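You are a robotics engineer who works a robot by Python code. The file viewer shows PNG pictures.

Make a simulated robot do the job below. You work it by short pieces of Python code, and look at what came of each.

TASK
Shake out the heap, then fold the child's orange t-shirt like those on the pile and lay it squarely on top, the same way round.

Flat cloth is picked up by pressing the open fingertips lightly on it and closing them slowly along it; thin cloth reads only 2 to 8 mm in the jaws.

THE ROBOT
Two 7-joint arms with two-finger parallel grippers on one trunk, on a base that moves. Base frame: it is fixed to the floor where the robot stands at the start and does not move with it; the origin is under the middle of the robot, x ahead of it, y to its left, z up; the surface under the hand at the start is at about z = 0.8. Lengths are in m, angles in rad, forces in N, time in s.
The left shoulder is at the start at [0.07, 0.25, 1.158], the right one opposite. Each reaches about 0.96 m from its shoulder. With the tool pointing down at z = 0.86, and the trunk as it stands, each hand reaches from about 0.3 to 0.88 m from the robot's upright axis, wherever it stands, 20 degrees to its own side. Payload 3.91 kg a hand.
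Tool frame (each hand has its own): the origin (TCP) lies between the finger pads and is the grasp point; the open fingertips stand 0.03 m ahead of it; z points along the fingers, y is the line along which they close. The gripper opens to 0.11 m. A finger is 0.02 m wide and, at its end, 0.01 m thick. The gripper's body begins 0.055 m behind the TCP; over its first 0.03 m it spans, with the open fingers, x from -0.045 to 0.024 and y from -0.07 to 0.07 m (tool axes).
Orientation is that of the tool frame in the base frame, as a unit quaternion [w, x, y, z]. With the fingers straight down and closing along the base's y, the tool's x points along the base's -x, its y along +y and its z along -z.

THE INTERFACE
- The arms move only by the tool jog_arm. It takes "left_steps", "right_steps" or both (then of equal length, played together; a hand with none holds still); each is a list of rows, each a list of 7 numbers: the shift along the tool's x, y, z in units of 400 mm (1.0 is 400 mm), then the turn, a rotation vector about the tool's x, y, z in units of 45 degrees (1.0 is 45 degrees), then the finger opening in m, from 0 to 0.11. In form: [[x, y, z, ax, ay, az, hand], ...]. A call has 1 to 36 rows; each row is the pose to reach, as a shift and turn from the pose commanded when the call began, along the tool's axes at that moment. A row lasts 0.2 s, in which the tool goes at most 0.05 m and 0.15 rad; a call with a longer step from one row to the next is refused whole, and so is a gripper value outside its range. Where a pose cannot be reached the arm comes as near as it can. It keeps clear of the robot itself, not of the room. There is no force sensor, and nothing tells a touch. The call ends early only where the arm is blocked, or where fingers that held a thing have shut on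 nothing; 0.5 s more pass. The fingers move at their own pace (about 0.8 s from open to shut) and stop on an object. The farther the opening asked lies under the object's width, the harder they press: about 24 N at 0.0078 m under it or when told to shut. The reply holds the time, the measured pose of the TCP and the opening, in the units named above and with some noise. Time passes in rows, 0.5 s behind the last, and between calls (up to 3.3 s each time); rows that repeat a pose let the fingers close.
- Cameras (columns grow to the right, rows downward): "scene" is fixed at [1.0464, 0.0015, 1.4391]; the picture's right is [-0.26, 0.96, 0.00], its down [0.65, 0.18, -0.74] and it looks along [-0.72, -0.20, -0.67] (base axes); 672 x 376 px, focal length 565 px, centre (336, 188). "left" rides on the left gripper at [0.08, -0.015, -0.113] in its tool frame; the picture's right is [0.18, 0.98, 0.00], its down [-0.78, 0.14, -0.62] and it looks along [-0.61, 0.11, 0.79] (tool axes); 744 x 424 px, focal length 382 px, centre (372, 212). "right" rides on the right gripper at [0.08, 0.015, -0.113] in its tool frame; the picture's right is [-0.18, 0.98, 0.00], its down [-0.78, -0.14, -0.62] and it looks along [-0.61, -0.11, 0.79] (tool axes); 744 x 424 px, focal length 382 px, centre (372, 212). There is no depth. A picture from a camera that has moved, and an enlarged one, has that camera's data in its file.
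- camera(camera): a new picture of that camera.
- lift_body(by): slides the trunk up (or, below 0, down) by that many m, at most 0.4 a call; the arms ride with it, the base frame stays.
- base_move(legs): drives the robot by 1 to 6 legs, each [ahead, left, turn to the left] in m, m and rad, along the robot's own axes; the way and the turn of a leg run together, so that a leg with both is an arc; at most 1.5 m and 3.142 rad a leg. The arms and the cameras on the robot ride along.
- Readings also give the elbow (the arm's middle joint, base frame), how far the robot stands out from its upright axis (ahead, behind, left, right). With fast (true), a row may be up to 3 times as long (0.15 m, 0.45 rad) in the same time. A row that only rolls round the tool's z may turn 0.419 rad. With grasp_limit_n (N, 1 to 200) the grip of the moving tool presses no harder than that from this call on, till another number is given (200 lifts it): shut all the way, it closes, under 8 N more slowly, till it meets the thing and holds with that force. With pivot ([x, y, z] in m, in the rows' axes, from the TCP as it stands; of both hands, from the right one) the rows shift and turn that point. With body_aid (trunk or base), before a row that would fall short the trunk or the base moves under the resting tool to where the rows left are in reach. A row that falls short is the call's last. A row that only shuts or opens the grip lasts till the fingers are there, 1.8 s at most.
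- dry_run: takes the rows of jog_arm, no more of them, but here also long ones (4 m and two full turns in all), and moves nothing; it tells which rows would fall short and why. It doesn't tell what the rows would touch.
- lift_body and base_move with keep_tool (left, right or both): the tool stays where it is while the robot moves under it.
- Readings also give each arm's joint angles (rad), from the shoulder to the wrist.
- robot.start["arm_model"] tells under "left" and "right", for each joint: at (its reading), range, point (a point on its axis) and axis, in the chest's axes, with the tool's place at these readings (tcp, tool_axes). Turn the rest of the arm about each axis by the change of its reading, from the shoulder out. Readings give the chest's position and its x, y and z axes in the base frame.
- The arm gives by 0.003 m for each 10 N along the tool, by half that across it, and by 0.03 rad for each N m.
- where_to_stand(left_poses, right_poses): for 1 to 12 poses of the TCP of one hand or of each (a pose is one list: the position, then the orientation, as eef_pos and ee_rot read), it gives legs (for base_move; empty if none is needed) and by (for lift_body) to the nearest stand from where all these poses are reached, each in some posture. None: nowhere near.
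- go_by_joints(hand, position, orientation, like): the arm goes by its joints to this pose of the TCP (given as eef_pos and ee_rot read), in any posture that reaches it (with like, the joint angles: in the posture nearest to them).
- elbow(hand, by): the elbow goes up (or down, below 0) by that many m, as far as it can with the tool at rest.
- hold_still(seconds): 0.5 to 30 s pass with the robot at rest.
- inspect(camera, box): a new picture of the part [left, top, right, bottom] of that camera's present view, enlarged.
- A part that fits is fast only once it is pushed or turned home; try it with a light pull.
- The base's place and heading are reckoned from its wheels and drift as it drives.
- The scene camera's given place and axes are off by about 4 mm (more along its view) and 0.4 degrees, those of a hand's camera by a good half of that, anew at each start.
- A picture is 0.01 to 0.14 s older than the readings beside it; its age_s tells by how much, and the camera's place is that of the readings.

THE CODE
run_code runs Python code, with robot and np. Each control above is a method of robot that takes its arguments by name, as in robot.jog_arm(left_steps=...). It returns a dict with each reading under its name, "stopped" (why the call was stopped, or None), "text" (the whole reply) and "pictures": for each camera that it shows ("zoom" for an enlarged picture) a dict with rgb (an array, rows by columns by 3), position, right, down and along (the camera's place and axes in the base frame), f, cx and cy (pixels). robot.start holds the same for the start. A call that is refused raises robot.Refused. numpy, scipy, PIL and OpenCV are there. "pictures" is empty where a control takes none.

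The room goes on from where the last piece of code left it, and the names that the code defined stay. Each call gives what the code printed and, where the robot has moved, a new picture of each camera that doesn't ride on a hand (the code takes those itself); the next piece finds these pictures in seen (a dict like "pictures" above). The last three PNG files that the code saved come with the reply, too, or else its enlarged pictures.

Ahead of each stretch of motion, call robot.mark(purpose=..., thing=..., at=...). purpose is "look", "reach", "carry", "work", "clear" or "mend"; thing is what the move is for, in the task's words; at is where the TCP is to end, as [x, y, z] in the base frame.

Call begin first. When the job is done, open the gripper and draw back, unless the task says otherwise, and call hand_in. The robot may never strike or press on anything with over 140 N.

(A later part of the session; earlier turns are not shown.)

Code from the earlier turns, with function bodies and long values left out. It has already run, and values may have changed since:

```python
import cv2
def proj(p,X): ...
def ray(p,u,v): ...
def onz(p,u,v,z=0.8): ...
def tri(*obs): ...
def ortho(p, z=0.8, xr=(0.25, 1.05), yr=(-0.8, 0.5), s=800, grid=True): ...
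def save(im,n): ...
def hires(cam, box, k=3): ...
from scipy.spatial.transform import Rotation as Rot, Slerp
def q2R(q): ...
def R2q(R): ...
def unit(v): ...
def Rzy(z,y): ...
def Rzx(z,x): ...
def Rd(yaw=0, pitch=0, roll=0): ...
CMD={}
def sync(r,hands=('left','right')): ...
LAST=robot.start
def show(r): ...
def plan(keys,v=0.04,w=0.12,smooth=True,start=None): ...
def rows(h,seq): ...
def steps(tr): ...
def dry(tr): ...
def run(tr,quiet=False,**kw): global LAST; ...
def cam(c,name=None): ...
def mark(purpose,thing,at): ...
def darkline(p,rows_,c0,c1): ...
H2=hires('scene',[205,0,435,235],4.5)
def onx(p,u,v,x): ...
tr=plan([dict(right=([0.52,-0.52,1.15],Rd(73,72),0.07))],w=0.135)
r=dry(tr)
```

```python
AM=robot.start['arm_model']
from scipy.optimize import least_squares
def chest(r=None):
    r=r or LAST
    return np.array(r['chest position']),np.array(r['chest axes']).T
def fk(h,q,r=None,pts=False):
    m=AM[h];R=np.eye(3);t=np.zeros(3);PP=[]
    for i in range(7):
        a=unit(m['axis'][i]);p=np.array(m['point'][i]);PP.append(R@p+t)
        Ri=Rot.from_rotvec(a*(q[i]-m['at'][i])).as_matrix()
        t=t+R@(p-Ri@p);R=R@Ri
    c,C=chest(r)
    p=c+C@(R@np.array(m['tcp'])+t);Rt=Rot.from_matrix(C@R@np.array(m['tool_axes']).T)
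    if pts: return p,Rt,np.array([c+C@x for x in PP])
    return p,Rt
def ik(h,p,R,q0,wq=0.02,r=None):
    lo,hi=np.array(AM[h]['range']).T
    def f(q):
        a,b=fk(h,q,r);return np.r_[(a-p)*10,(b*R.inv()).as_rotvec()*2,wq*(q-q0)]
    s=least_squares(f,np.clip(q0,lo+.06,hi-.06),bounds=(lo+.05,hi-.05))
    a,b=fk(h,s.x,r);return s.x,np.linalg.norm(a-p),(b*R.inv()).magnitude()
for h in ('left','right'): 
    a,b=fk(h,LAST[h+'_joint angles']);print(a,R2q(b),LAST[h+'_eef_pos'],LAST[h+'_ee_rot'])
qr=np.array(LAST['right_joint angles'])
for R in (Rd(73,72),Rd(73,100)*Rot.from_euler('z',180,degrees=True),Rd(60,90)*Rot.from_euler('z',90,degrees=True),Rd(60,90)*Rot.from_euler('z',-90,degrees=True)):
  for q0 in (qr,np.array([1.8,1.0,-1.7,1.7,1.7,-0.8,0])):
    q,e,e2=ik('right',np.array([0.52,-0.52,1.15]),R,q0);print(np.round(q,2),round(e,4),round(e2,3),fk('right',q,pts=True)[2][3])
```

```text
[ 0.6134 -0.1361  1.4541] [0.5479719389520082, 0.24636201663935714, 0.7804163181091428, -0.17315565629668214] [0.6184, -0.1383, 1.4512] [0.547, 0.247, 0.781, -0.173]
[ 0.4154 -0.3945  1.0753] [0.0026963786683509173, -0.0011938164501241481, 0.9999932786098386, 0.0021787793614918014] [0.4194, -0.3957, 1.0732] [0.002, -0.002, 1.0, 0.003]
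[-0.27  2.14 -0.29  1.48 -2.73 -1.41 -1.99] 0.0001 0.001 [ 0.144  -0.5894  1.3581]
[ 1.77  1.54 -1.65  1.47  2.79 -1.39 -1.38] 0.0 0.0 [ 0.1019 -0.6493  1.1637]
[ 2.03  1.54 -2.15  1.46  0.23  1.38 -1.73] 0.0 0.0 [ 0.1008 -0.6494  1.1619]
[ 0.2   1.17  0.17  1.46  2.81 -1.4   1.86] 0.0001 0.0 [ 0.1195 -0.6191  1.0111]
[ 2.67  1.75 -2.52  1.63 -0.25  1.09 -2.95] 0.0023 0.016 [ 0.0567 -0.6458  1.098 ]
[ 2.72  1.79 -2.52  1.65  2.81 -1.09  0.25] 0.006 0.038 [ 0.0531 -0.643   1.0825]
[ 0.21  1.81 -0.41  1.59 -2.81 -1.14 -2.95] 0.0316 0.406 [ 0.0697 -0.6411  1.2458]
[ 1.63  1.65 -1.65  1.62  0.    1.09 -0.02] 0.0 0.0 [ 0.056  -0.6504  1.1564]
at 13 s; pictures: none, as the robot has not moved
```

```python
FL=Rot.from_euler('z',180,degrees=True)
tr=plan([dict(right=([0.53,-0.52,1.29],Rd(74,100)*FL,0.10))],w=0.14)
r=dry(tr)
if 'every row' in r['text']:
    mark('reach',"t-shirt's free corner",[0.63,-0.19,1.18])
    run(tr)
    R2=cam('right');save(R2['rgb'][::1],'a.png')
```

```text
{'right': (17, np.float64(0.016), 0.138)} every row is in reach
t 17.7 stopped None
left [ 0.6185 -0.1386  1.4507] err [-1.5  1.4  0.7] rot err 0.003 grip 0.0043 q [2.162, 0.185, -1.367, 1.433, 1.246, -1.049, 0.894] elb [0.397, 0.3037, 1.3808]
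right [ 0.5286 -0.5183  1.2912] err [-1.4  1.7  1.2] rot err 0.003 grip 0.101 q [2.159, 1.494, -1.934, 1.422, 0.136, 1.339, -1.375] elb [0.1148, -0.647, 1.178]
at 18 s; pictures: scene, a.png
```

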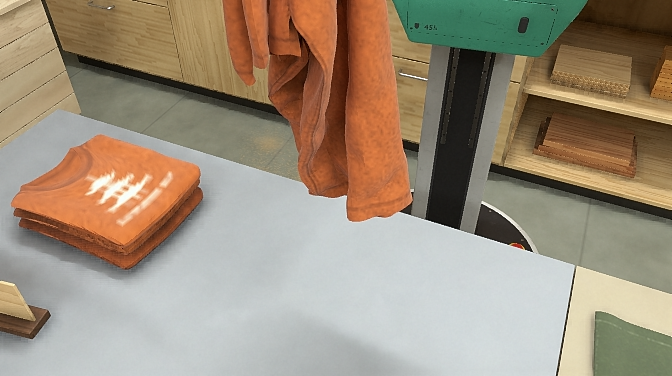

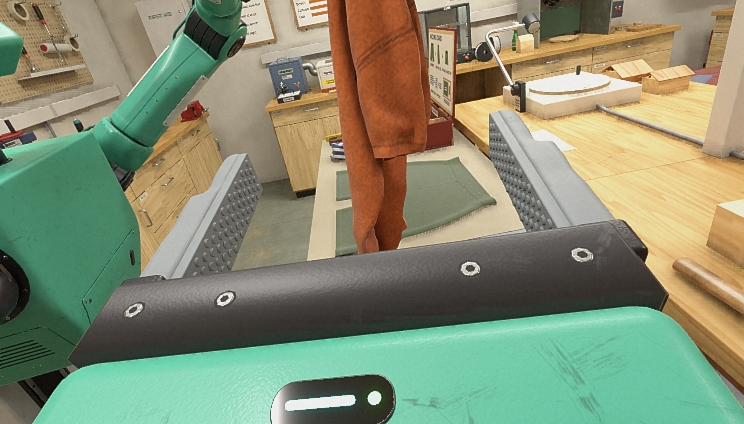

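```python
H3=hires('right',[300,0,460,260],4.5); save(H3['rgb'],'a.png')
H2=hires('scene',[205,0,435,235],4.5); save(H2['rgb'],'b.png')
```

```text
at 18 s; pictures: a.png, b.png
```

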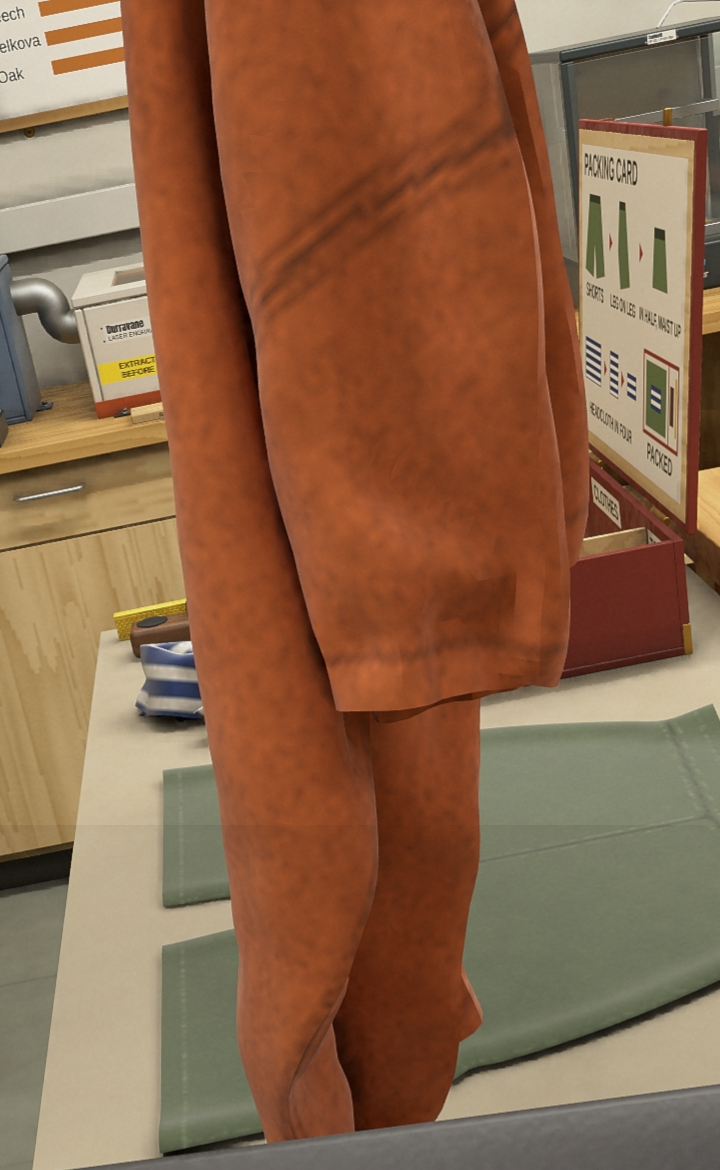

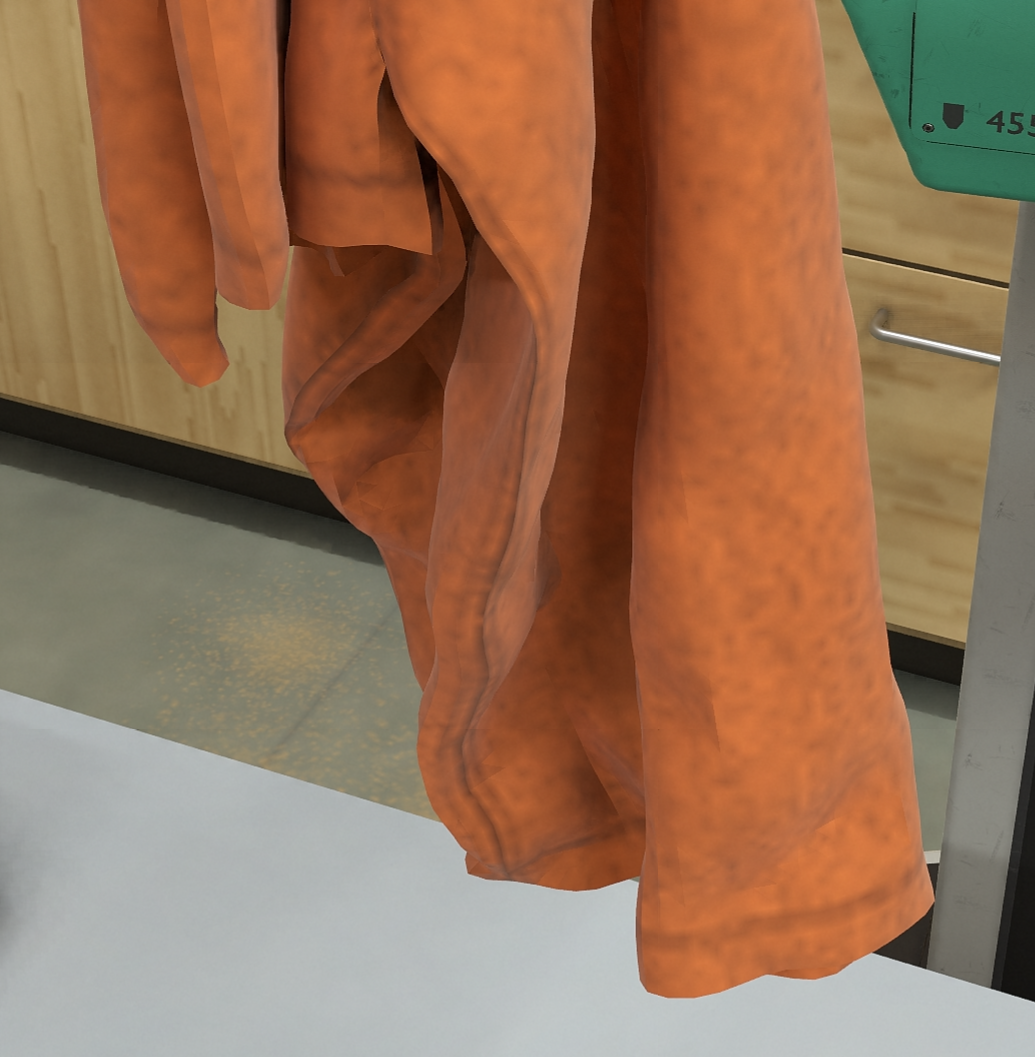

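```python
print('A cuff top',tri((H2,203,387),(H3,558,686)))
print('A cuff under',tri((H2,150,330),(H3,338,712)))
print('B cuff',tri((H2,272,308),(H3,575,565)))
print('hem corner B',tri((H2,468,870),(H3,478,1030)))
print('seam A',tri((H2,290,430),(H3,335,1015)))
def ony(p,u,v,y):
    d=ray(p,u,v);return p['position']+d*(y-p['position'][1])/d[1]
for uv in [(510,130),(255,310),(470,0),(545,380),(338,712),(515,20),(125,0),(210,0)]:
    print(uv,[ony(H3,*uv,y) for y in (-0.2,-0.17,-0.14)])
print('left tip',CMD['left'][0]+CMD['left'][1].apply([0,0,0.02]))
print(H3['position'])
for uv in [(80,0),(170,0),(285,0)]: print([onx(H2,*uv,x) for x in (0.6,0.63,0.66)])
```

```text
A cuff top (array([ 0.6621, -0.1829,  1.1761]), [array([-10.9,  14.6]), array([-9.8, -6.7])])
A cuff under (array([ 0.6073, -0.2043,  1.1754]), [array([ 45.2, -76.5]), array([53.9, 39.2])])
B cuff (array([ 0.6787, -0.1606,  1.2045]), [array([-15. ,  22.4]), array([-12.7,  -9.8])])
hem corner B (array([ 0.6352, -0.1403,  1.0408]), [array([ 0.4, -0.5]), array([0.4, 0.1])])
seam A (array([ 0.5725, -0.2057,  1.1049]), [array([-14.3,  19.1]), array([-15.8, -11. ])])
(510, 130) [array([ 0.6641, -0.2   ,  1.3235]), array([ 0.6747, -0.17  ,  1.3217]), array([ 0.6853, -0.14  ,  1.3199])]
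(255, 310) [array([ 0.5932, -0.2   ,  1.2958]), array([ 0.5989, -0.17  ,  1.2922]), array([ 0.6047, -0.14  ,  1.2885])]
(470, 0) [array([ 0.658 , -0.2   ,  1.3529]), array([ 0.6682, -0.17  ,  1.3531]), array([ 0.6783, -0.14  ,  1.3533])]
(545, 380) [array([ 0.6657, -0.2   ,  1.2632]), array([ 0.6763, -0.17  ,  1.2573]), array([ 0.687 , -0.14  ,  1.2514])]
(338, 712) [array([ 0.5952, -0.2   ,  1.1889]), array([ 0.6011, -0.17  ,  1.178 ]), array([ 0.6069, -0.14  ,  1.1671])]
(515, 20) [array([ 0.6686, -0.2   ,  1.3468]), array([ 0.6795, -0.17  ,  1.3466]), array([ 0.6903, -0.14  ,  1.3464])]
(125, 0) [array([ 0.577 , -0.2   ,  1.3667]), array([ 0.5816, -0.17  ,  1.3678]), array([ 0.5863, -0.14  ,  1.369 ])]
(210, 0) [array([ 0.5963, -0.2   ,  1.3634]), array([ 0.6022, -0.17  ,  1.3643]), array([ 0.6082, -0.14  ,  1.3652])]
left tip [ 0.6354 -0.1508  1.4432]
[ 0.5082 -0.643   1.3501]
[array([ 0.6   , -0.2264,  1.2246]), array([ 0.63  , -0.2111,  1.2391]), array([ 0.66  , -0.1958,  1.2535])]
[array([ 0.6   , -0.2069,  1.2269]), array([ 0.63  , -0.1929,  1.2412]), array([ 0.66  , -0.1789,  1.2554])]
[array([ 0.6   , -0.1825,  1.2297]), array([ 0.63  , -0.1701,  1.2438]), array([ 0.66  , -0.1577,  1.2579])]
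at 18 s; pictures: none, as the robot has not moved
```

```python
ql=np.array(LAST['left_joint angles'])
for p,R in (([0.62,-0.10,1.31],Rd(-125,0)),([0.62,-0.10,1.31],Rd(-125,20)),([0.62,-0.10,1.31],Rd(-125,15,15)),([0.62,-0.10,1.31],Rd(-110,30,10))):
    q,e,e2=ik('left',np.array(p),R,ql);print(np.round(q,2),round(e,4),round(e2,3),fk('left',q,pts=True)[2][3],R.apply([0,0,1]))
    dry(plan([dict(left=(p,R,0))]))
```

```text
[ 2.09 -0.16 -1.48  0.71  1.92 -1.96 -1.22] 0.0001 0.001 [0.4085 0.1674 1.354 ] [ 0.  0. -1.]
{'left': (16, np.float64(0.009), 0.119)} every row is in reach
[ 1.95 -0.1  -1.18  0.7   1.92 -1.96 -1.14] 0.0001 0.0 [0.4354 0.1899 1.309 ] [-0.1962 -0.2802 -0.9397]
{'left': (15, np.float64(0.01), 0.117)} every row is in reach
[ 1.92  0.03 -1.17  1.03  1.78 -1.74 -1.01] 0.0 0.0 [0.4435 0.2424 1.3004] [ 0.0686 -0.3532 -0.933 ]
{'left': (14, np.float64(0.01), 0.117)} every row is in reach
[ 1.84  0.08 -1.08  1.07  1.84 -1.65 -0.72] 0.0 0.0 [0.4529 0.2624 1.2723] [-0.0052 -0.5221 -0.8529]
{'left': (12, np.float64(0.012), 0.112)} every row is in reach
at 18 s; pictures: scene
```

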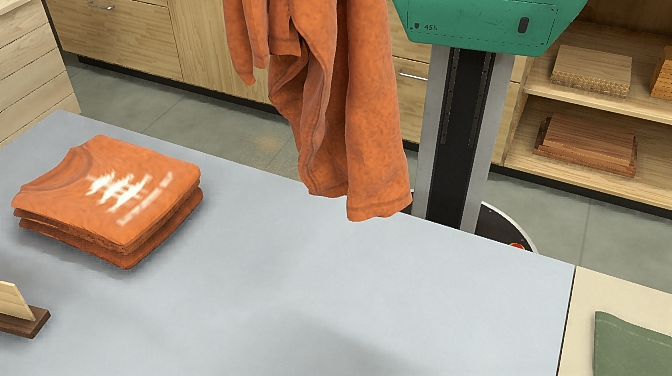

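```python
tr=plan([dict(left=([0.62,-0.08,1.30],Rd(-120,35,10),0),right=([0.56,-0.37,1.19],Rd(78,100)*FL,0.06))],w=0.11)
r=dry(tr)
if 'every row' in r['text']:
    mark('reach',"t-shirt's shoulder",[0.62,-0.14,1.15])
    run(tr)
    robot.hold_still(seconds=1.0)
    H3=hires('right',[290,0,490,260],4.5); save(H3['rgb'],'a.png')
    H2=hires('scene',[270,0,470,376],3); save(H2['rgb'],'b.png')
```

```text
{'left': (14, np.float64(0.012), 0.104), 'right': (14, np.float64(0.013), 0.005)} every row is in reach
t 21.6 stopped None
left [ 0.6186 -0.0791  1.3011] err [-1.4  0.9  1.1] rot err 0.005 grip 0.0043 q [1.848, 0.157, -1.169, 1.094, 2.059, -1.606, -0.906] elb [0.451, 0.294, 1.2741]
right [ 0.5596 -0.3685  1.1914] err [-0.4  1.5  1.4] rot err 0.009 grip 0.06 q [2.016, 1.384, -2.072, 1.709, 0.304, 1.079, -1.749] elb [0.1572, -0.6398, 1.1879]
at 23 s; pictures: scene, a.png, b.png
```

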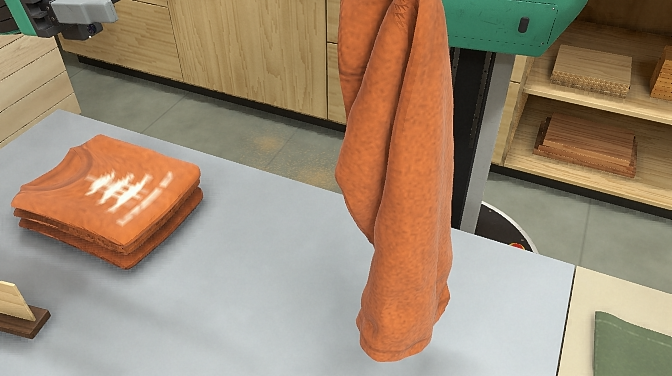

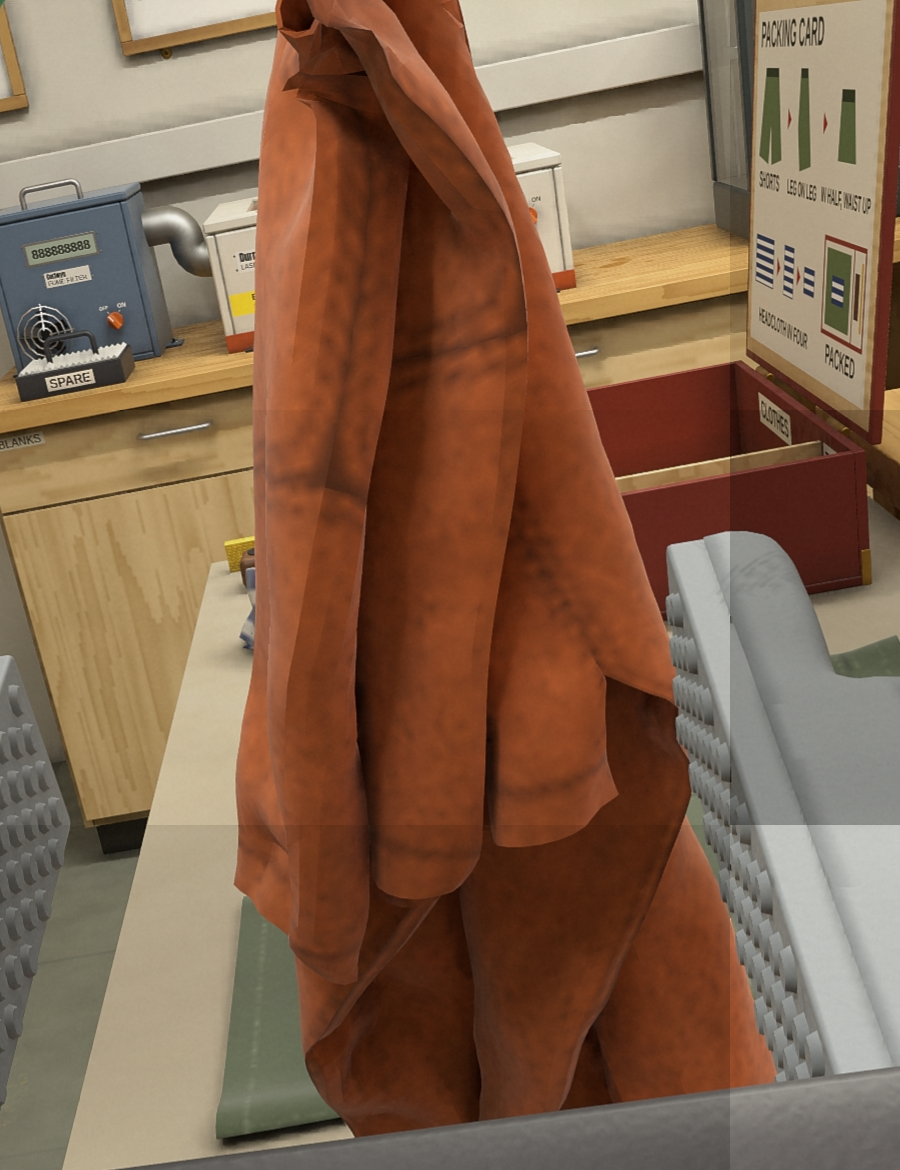

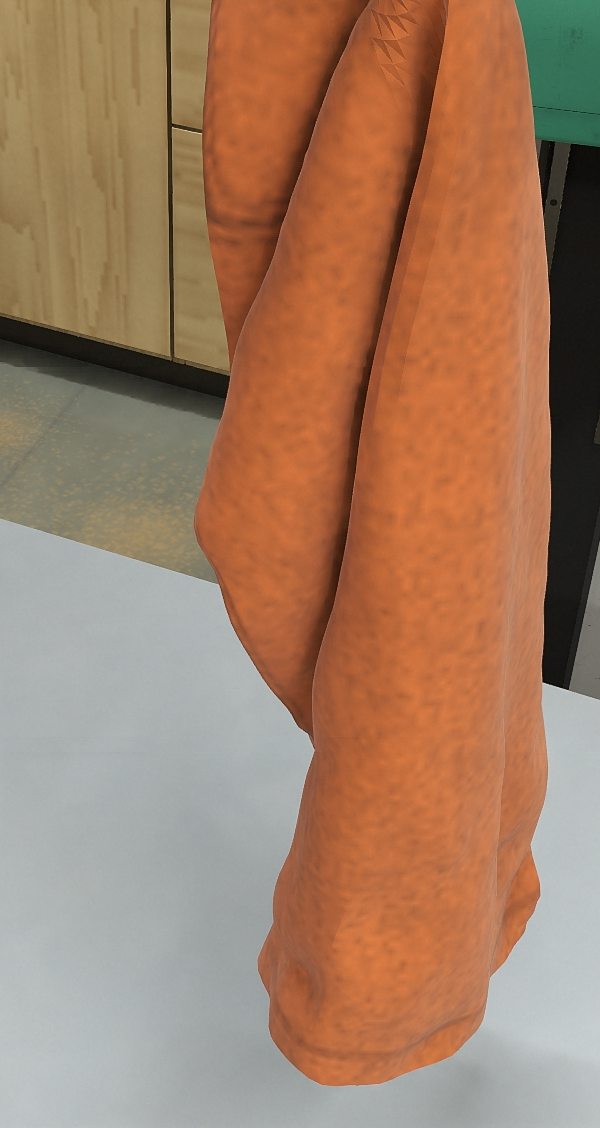

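```python
print(tri((H2,207,218),(H3,527,335)))
print(tri((H2,280,222),(H3,527,335)))
print(tri((H2,197,530),(H3,672,700)))
print(tri((H2,197,530),(H3,690,780)))
print(tri((H2,305,730),(H3,590,1025)))
def epi(pa,uv,pb,ds):
    d=ray(pa,*uv)
    for t in ds:
        X=pa['position']+d*t;print(round(t,3),X,np.round(proj(pb,X)))
print(H3['position'])
epi(H3,(527,335),H2,np.arange(0.33,0.42,0.01))
print()
epi(H3,(330,490),H2,np.arange(0.30,0.42,0.02))
print(CMD['left'][0]+CMD['left'][1].apply([0,0,0.02]))
```

```text
(array([ 0.6427, -0.1077,  1.19  ]), [array([-4.2,  9.5]), array([-9.3, -9.7])])
(array([ 0.6457, -0.0874,  1.1897]), [array([-9.5, 21.7]), array([-19.6, -21.1])])
(array([ 0.6678, -0.1041,  1.0965]), [array([-4.8,  6.3]), array([-8.2, -5.4])])
(array([ 0.6623, -0.1105,  1.0831]), [array([-19.6,  23.9]), array([-33.2, -21.6])])
(array([ 0.6437, -0.0709,  0.9903]), [array([-4.1,  4.6]), array([-6.4, -3.9])])
[ 0.5475 -0.494   1.2503]
0.33 [ 0.6269 -0.1778  1.199 ] [-14. 140.]
0.34 [ 0.6293 -0.1683  1.1974] [ 15. 153.]
0.35 [ 0.6317 -0.1587  1.1959] [ 43. 166.]
0.36 [ 0.6341 -0.1491  1.1943] [ 72. 180.]
0.37 [ 0.6365 -0.1395  1.1927] [102. 193.]
0.38 [ 0.6389 -0.1299  1.1912] [131. 206.]
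0.39 [ 0.6413 -0.1204  1.1896] [161. 220.]
0.4 [ 0.6438 -0.1108  1.1881] [191. 234.]
0.41 [ 0.6462 -0.1012  1.1865] [222. 248.]

0.3 [ 0.5834 -0.2033  1.1855] [-37. 105.]
0.32 [ 0.5858 -0.1839  1.1812] [ 19. 129.]
0.34 [ 0.5882 -0.1645  1.1769] [ 75. 152.]
0.36 [ 0.5906 -0.1451  1.1726] [131. 176.]
0.38 [ 0.593  -0.1258  1.1682] [189. 201.]
0.4 [ 0.5954 -0.1064  1.1639] [247. 225.]
[ 0.6174 -0.0915  1.2839]
at 23 s; pictures: none, as the robot has not moved
```

```python
RB=Rd(95,90)*FL
tipB=np.array([0.638,-0.088,1.168]);zB=RB.apply([0,0,1])
tr=plan([dict(right=(tipB-zB*0.085,RB,0.034))],v=0.035)
r=dry(tr)
if 'every row' in r['text']:
    mark('reach',"t-shirt's shoulder",tipB-zB*0.03)
    run(tr)
    R3=cam('right')
    im=R3['rgb'].copy()
    for s in (-1,1):
        for d in np.linspace(0,0.055,6):
            for dx in (-0.01,0.01):
                uv=proj(R3,tipB-zB*d+RB.apply([dx,s*0.017,0]));cv2.circle(im,tuple(int(x) for x in uv),2,(0,255,0) if d==0 else (0,0,255),-1)
    save(im,'a.png')
    H2=hires('scene',[230,0,470,200],4); save(H2['rgb'],'b.png')
```

```text
{'right': (7, np.float64(0.031), 0.049)} every row is in reach
t 25.2 stopped None
left [ 0.6179 -0.0796  1.3016] err [-2.1  0.4  1.6] rot err 0.005 grip 0.0043 q [1.848, 0.155, -1.169, 1.1, 2.059, -1.604, -0.902] elb [0.4509, 0.2939, 1.2751]
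right [ 0.6439 -0.1718  1.1684] err [-1.5  0.9  0.4] rot err 0.004 grip 0.034 q [1.908, 0.84, -2.053, 1.48, 0.34, 1.108, -1.796] elb [0.3371, -0.5361, 1.2419]
at 26 s; pictures: scene, a.png, b.png
```

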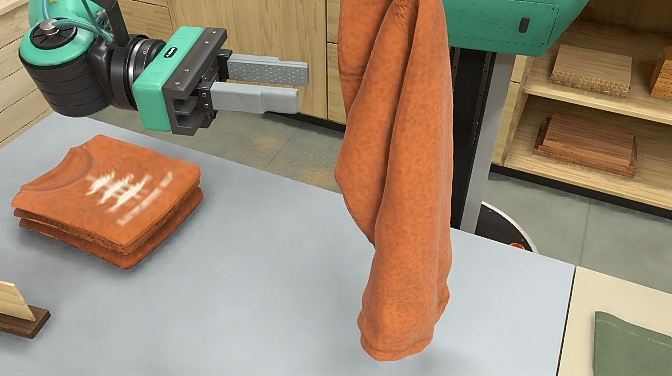

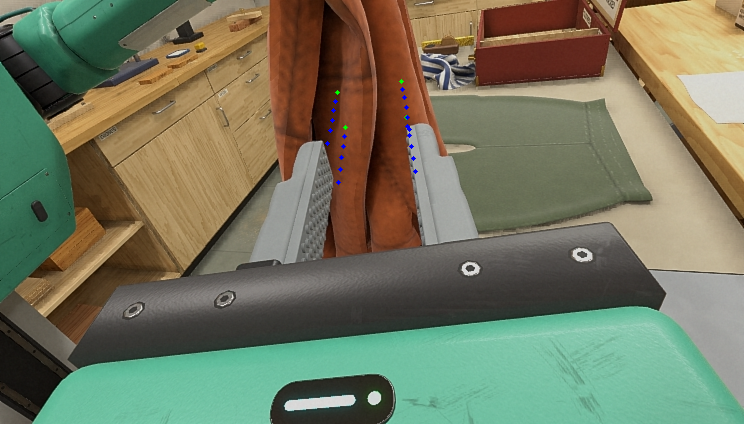

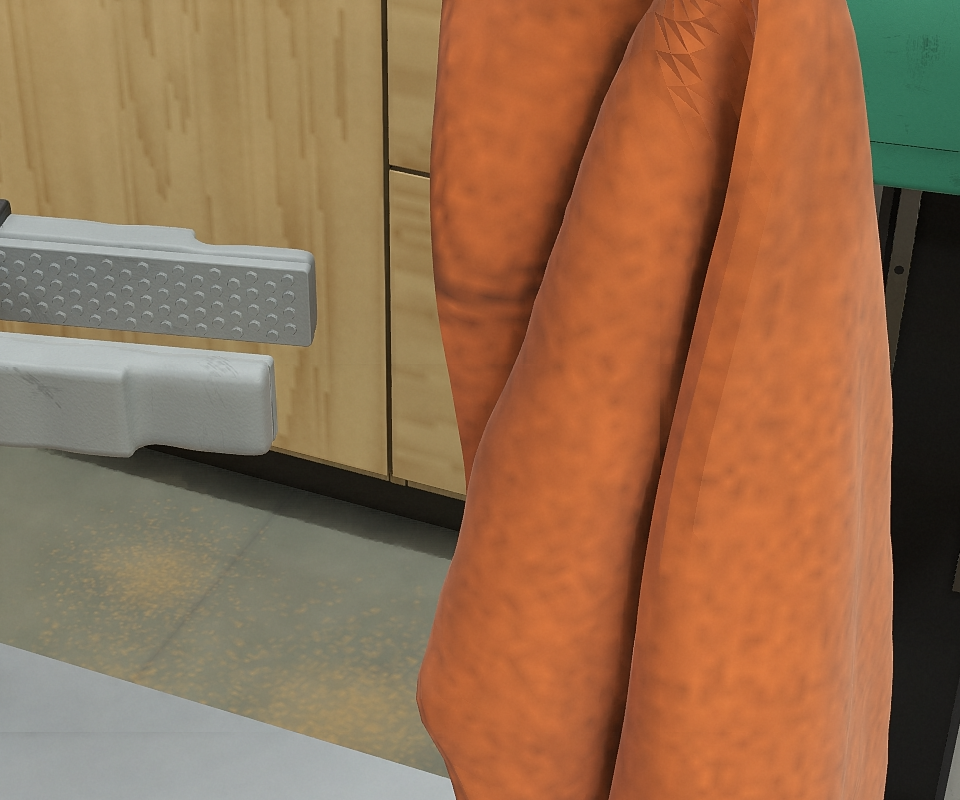

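```python
tipB=np.array([0.636,-0.086,1.168])
tr=plan([dict(right=(tipB-zB*0.03,RB,0.034),v=0.02)])
run(tr,quiet=True)
cam('right','a.png')
run(plan([dict(right=(None,None,0.0),n=2)]))
cam('right','b.png');
H2=hires('scene',[260,0,470,200],4); save(H2['rgb'],'c.png')
```

```text
t 29.1 stopped None
left [ 0.6186 -0.079   1.3014] err [-1.4  1.   1.4] rot err 0.005 grip 0.0043 q [1.847, 0.157, -1.169, 1.1, 2.058, -1.602, -0.902] elb [0.4509, 0.2939, 1.2751]
right [ 0.6372 -0.1147  1.1684] err [-1.4  1.2  0.4] rot err 0.003 grip 0.0037 q [1.888, 0.778, -2.018, 1.541, 0.372, 0.984, -1.82] elb [0.3548, -0.518, 1.2442]
at 30 s; pictures: scene, a.png, b.png, c.png
```

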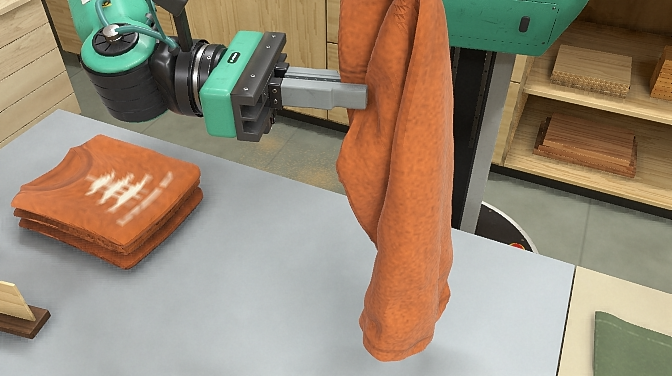

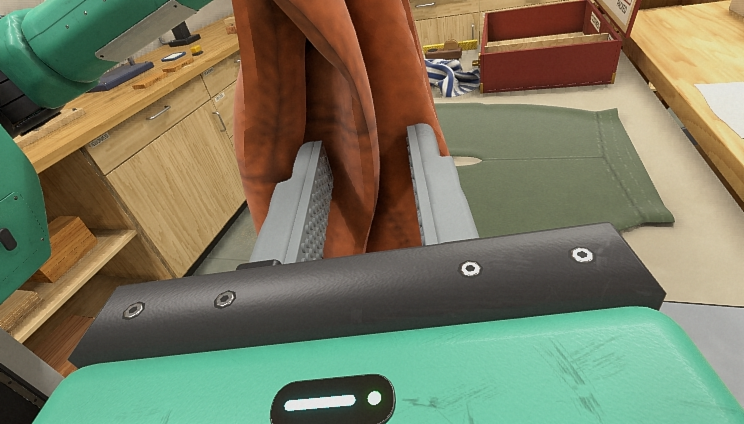

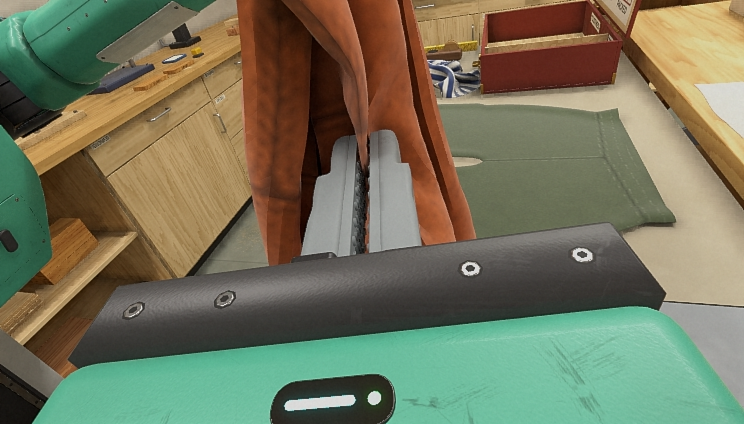

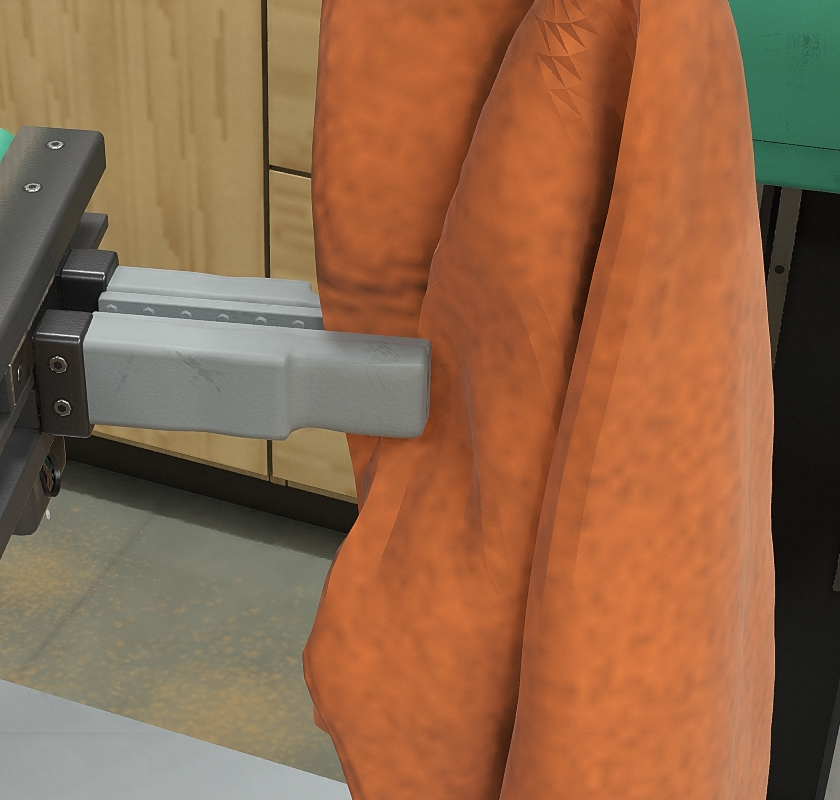

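```python
RB2=Rd(95,75)*FL
tip=np.array([0.636,-0.155,1.195])
tr=plan([dict(right=(tip-RB2.apply([0,0,0.03]),RB2,0),v=0.025)])
dry(tr)
mark('work',"shake out the heap: take the t-shirt by its shoulder",tr['right'][-1][0])
run(tr)
cam('right','b.png');
H2=hires('scene',[220,0,470,200],4); save(H2['rgb'],'c.png')
```

```text
{'right': (4, np.float64(0.019), 0.065)} every row is in reach
t 30.8 stopped None
left [ 0.6183 -0.0799  1.301 ] err [-1.7  0.1  1. ] rot err 0.006 grip 0.0043 q [1.847, 0.155, -1.169, 1.098, 2.059, -1.602, -0.906] elb [0.4509, 0.2941, 1.2741]
right [ 0.6373 -0.1826  1.2036] err [-1.2  1.3  0.8] rot err 0.005 grip 0.0037 q [2.121, 0.817, -2.171, 1.473, 0.155, 1.122, -1.597] elb [0.32, -0.5297, 1.298]
at 32 s; pictures: scene, b.png, c.png
```

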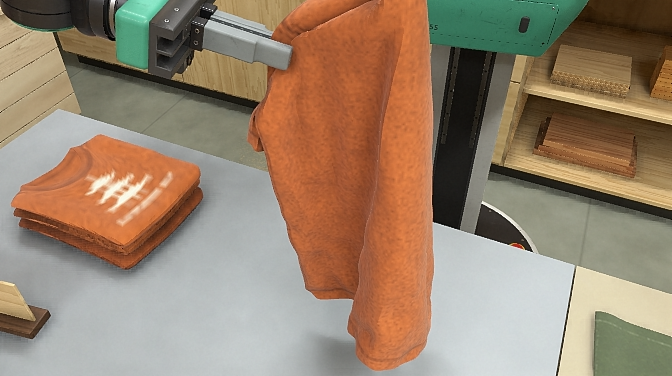

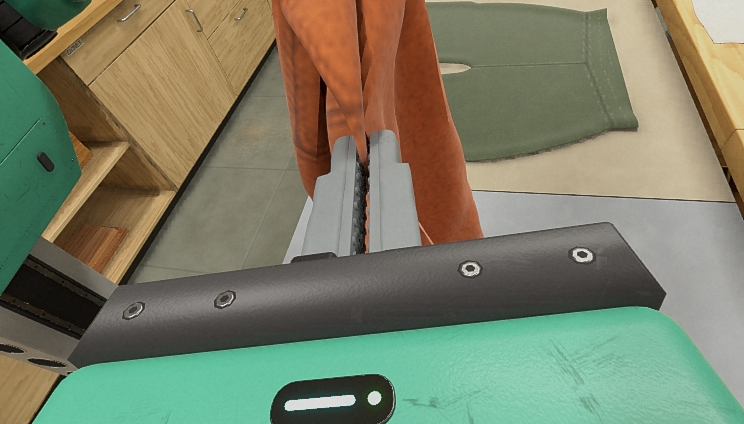

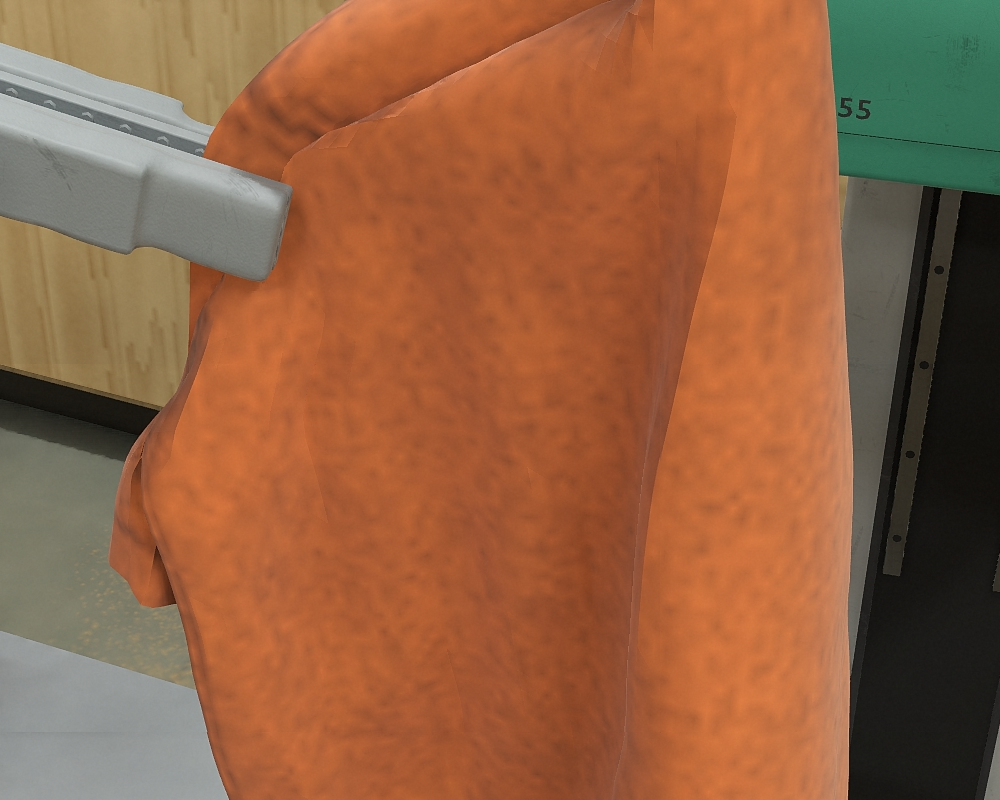

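```python
mark('mend',"t-shirt's shoulder: grip anew without the back fold",[0.637,-0.121,1.188])
tipB2=np.array([0.636,-0.092,1.172])
tr=plan([dict(right=(tipB2-zB*0.03,RB,0),v=0.025),dict(right=(None,None,0.032),n=2),dict(right=(np.array([0.635,-0.092,1.188])-zB*0.03,RB,0.032),n=2)])
run(tr)
cam('right','b.png');
H2=hires('scene',[260,0,470,200],4); save(H2['rgb'],'c.png')
```

```text
t 34.5 stopped None
left [ 0.6183 -0.0787  1.3014] err [-1.7  1.3  1.4] rot err 0.004 grip 0.0043 q [1.847, 0.157, -1.169, 1.1, 2.058, -1.604, -0.904] elb [0.451, 0.2939, 1.275]
right [ 0.6362 -0.1205  1.1886] err [-1.4  1.4  0.6] rot err 0.007 grip 0.0318 q [1.918, 0.792, -2.009, 1.543, 0.365, 0.988, -1.778] elb [0.349, -0.522, 1.251]
at 36 s; pictures: scene, b.png, c.png
```

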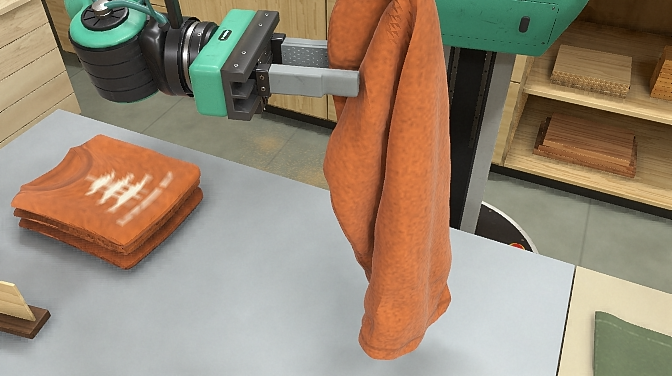

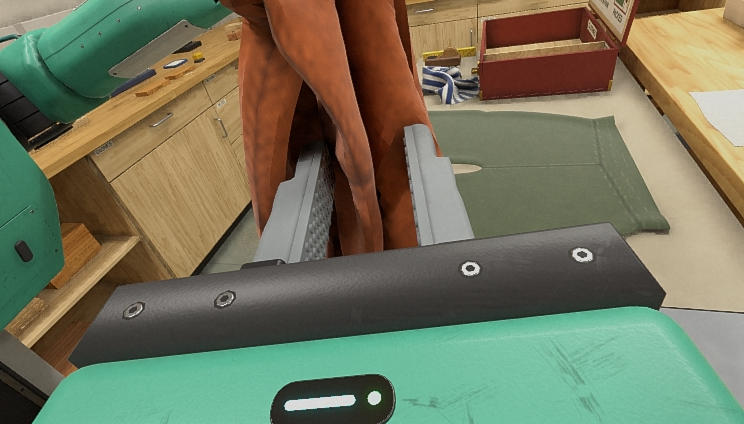

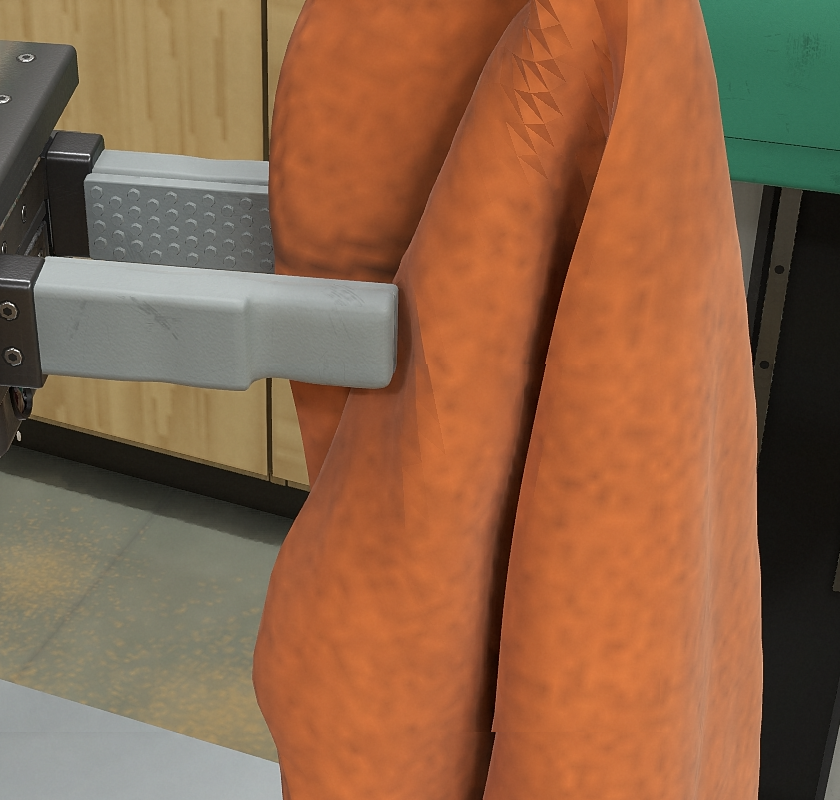

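```python
tr=plan([dict(right=(np.array([0.636,-0.102,1.198])-zB*0.03,RB,0.032),n=2)])
run(tr)
cam('right','b.png');
H2=hires('scene',[260,0,470,200],4); save(H2['rgb'],'c.png')
```

```text
t 37.2 stopped None
left [ 0.6185 -0.0789  1.3013] err [-1.5  1.1  1.3] rot err 0.004 grip 0.0043 q [1.847, 0.157, -1.169, 1.1, 2.058, -1.604, -0.904] elb [0.451, 0.2939, 1.275]
right [ 0.6379 -0.1308  1.1982] err [-0.7  1.1  0.2] rot err 0.007 grip 0.0318 q [1.932, 0.805, -2.007, 1.529, 0.356, 1.009, -1.754] elb [0.345, -0.5251, 1.254]
at 38 s; pictures: scene, b.png, c.png
```

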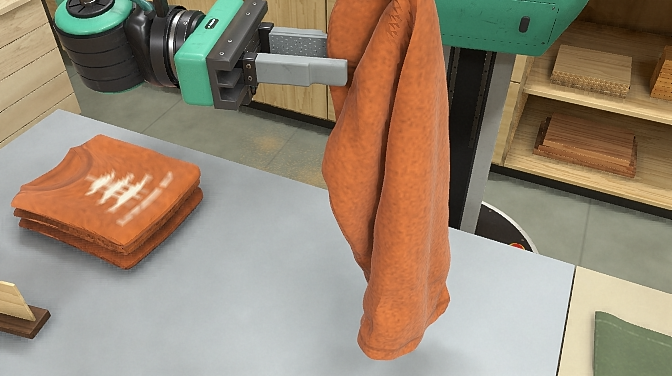

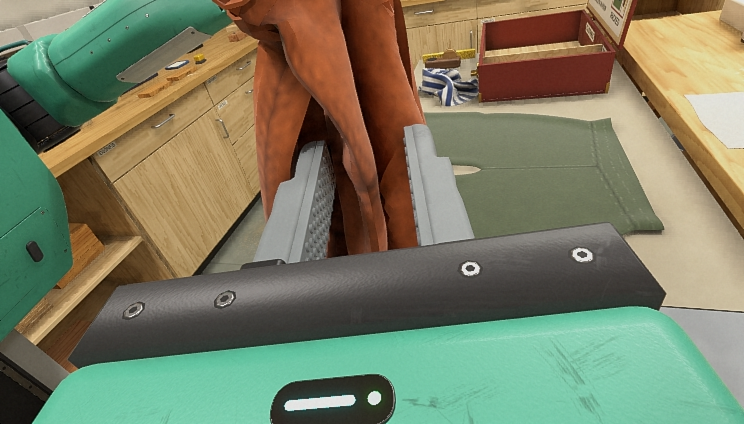

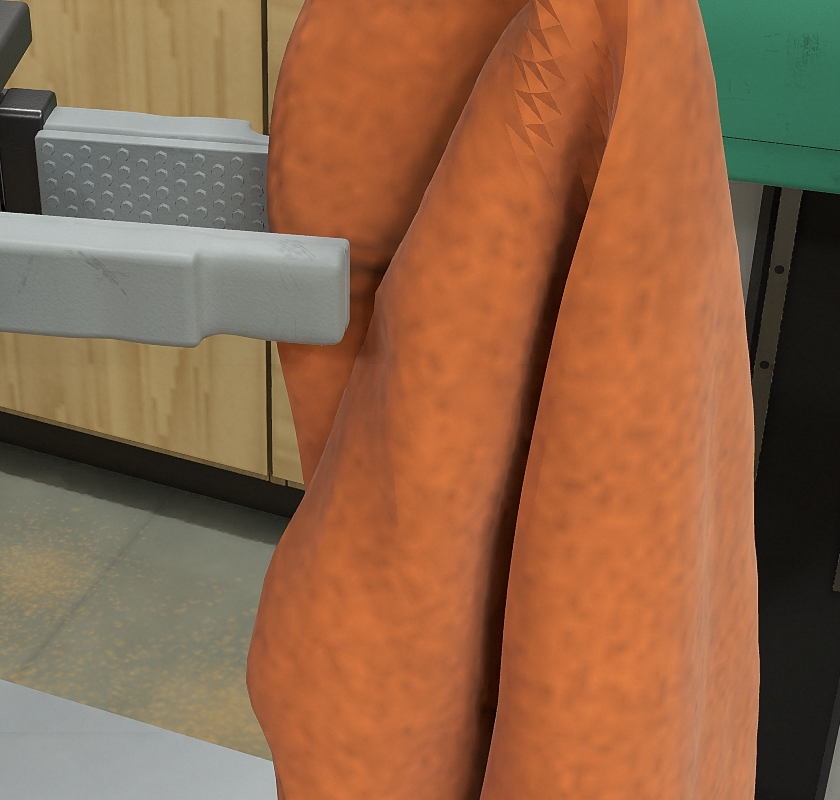

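```python
run(plan([dict(right=(None,None,0.0),n=2)]))
RB3=Rd(90,40)*FL
RB2=Rd(93,65)*FL
ltip=CMD['left'][0]+CMD['left'][1].apply([0,0,0.02])
t1=np.array([0.634,-0.160,1.235]);t2=np.array([0.63,-0.188,1.30])
print(np.linalg.norm(np.array([0.636,-0.102,1.198])-ltip),np.linalg.norm(t1-ltip),np.linalg.norm(t2-ltip))
tr=plan([dict(right=(t1-RB2.apply([0,0,0.03]),RB2,0),v=0.03)])
dry(tr)
mark('work',"shake out the heap: take the t-shirt by its shoulder",tr['right'][-1][0])
run(tr)
cam('right','b.png');
H2=hires('scene',[220,0,470,200],4); save(H2['rgb'],'c.png')
```

```text
t 38.5 stopped None
left [ 0.6186 -0.0788  1.3013] err [-1.4  1.2  1.3] rot err 0.004 grip 0.0043 q [1.847, 0.157, -1.169, 1.1, 2.058, -1.604, -0.904] elb [0.451, 0.2939, 1.275]
right [ 0.6378 -0.1303  1.1983] err [-0.8  1.6  0.3] rot err 0.007 grip 0.0025 q [1.934, 0.799, -2.009, 1.524, 0.349, 1.018, -1.749] elb [0.3461, -0.524, 1.2551]
0.08848873624500968 0.08575708515408617 0.0986329482500266
{'right': (4, np.float64(0.019), 0.109)} every row is in reach
t 40.3 stopped None
left [ 0.6182 -0.0809  1.3011] err [-1.8 -0.9  1.1] rot err 0.005 grip 0.0045 q [1.845, 0.155, -1.168, 1.1, 2.059, -1.597, -0.906] elb [0.4511, 0.2938, 1.2739]
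right [ 0.6341 -0.1848  1.2487] err [-1.3  2.4  1. ] rot err 0.004 grip 0.0025 q [2.253, 0.785, -2.187, 1.452, -0.002, 1.138, -1.398] elb [0.306, -0.521, 1.3349]
at 42 s; pictures: scene, b.png, c.png
```

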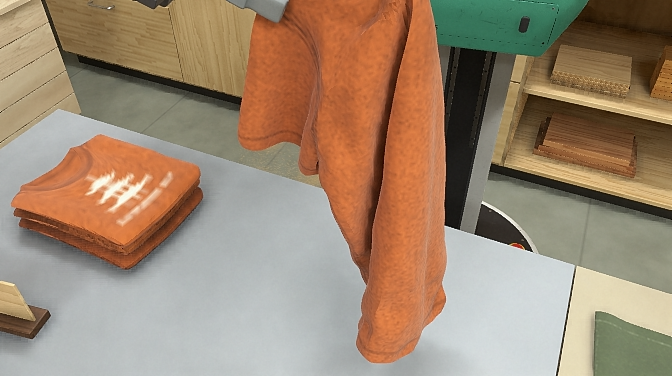

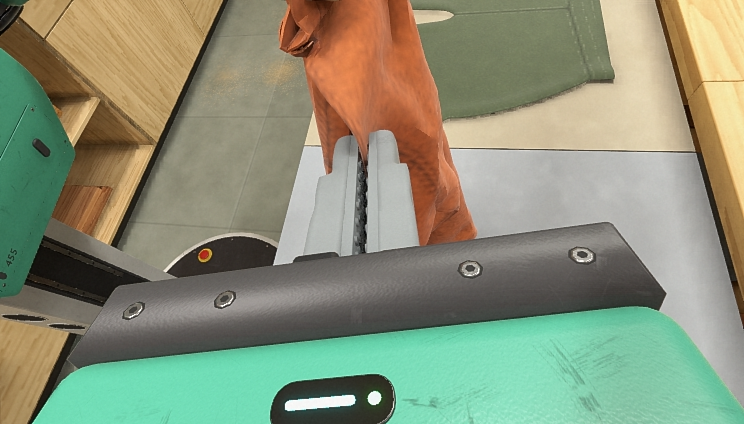

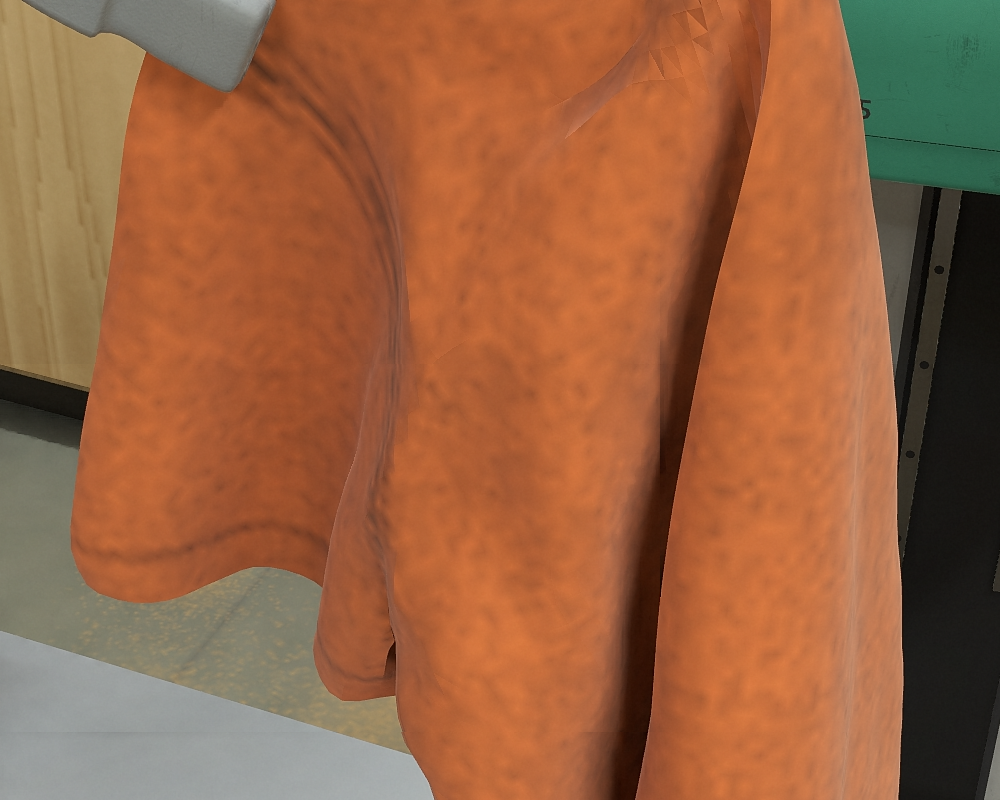

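```python
RB3=Rd(90,40)*FL
t2=np.array([0.61,-0.18,1.35])
tr=plan([dict(left=(None,None,0.05),n=2),
         dict(left=([0.62,0.0,1.34],Rd(-110,40,5),0.06),right=(CMD['right'][0]+[0,-0.005,0.01],None,0),n=3),
         dict(left=([0.58,0.16,1.22],Rd(-92,62),0.08),right=(t2-RB3.apply([0,0,0.03]),RB3,0),n=6),
         dict(left=([0.56,0.17,1.07],Rd(-80,80),0.08),n=5)])
r=dry(tr)
if 'every row' in r['text']:
    mark('reach',"t-shirt's other shoulder",[0.6,-0.08,1.1])
    run(tr)
    robot.hold_still(seconds=1.0)
    L2=cam('left');save(L2['rgb'][::-1,::-1],'a.png')
    H2=hires('scene',[220,0,470,376],3); save(H2['rgb'],'b.png')
```

```text
{'left': (16, np.float64(0.041), 0.076), 'right': (16, np.float64(0.028), 0.073)} every row is in reach
t 46.8 stopped None
left [0.5595 0.1711 1.0704] err [-0.5  1.1  0.4] rot err 0.003 grip 0.0805 q [0.892, 1.047, -0.859, 1.944, 2.365, -0.744, -1.054] elb [0.2442, 0.589, 1.0352]
right [ 0.6095 -0.1969  1.3736] err [-0.5  2.4  0.6] rot err 0.005 grip 0.0025 q [2.489, 0.627, -2.162, 1.246, -0.304, 1.468, -1.038] elb [0.2818, -0.471, 1.417]
at 48 s; pictures: scene, a.png, b.png
```

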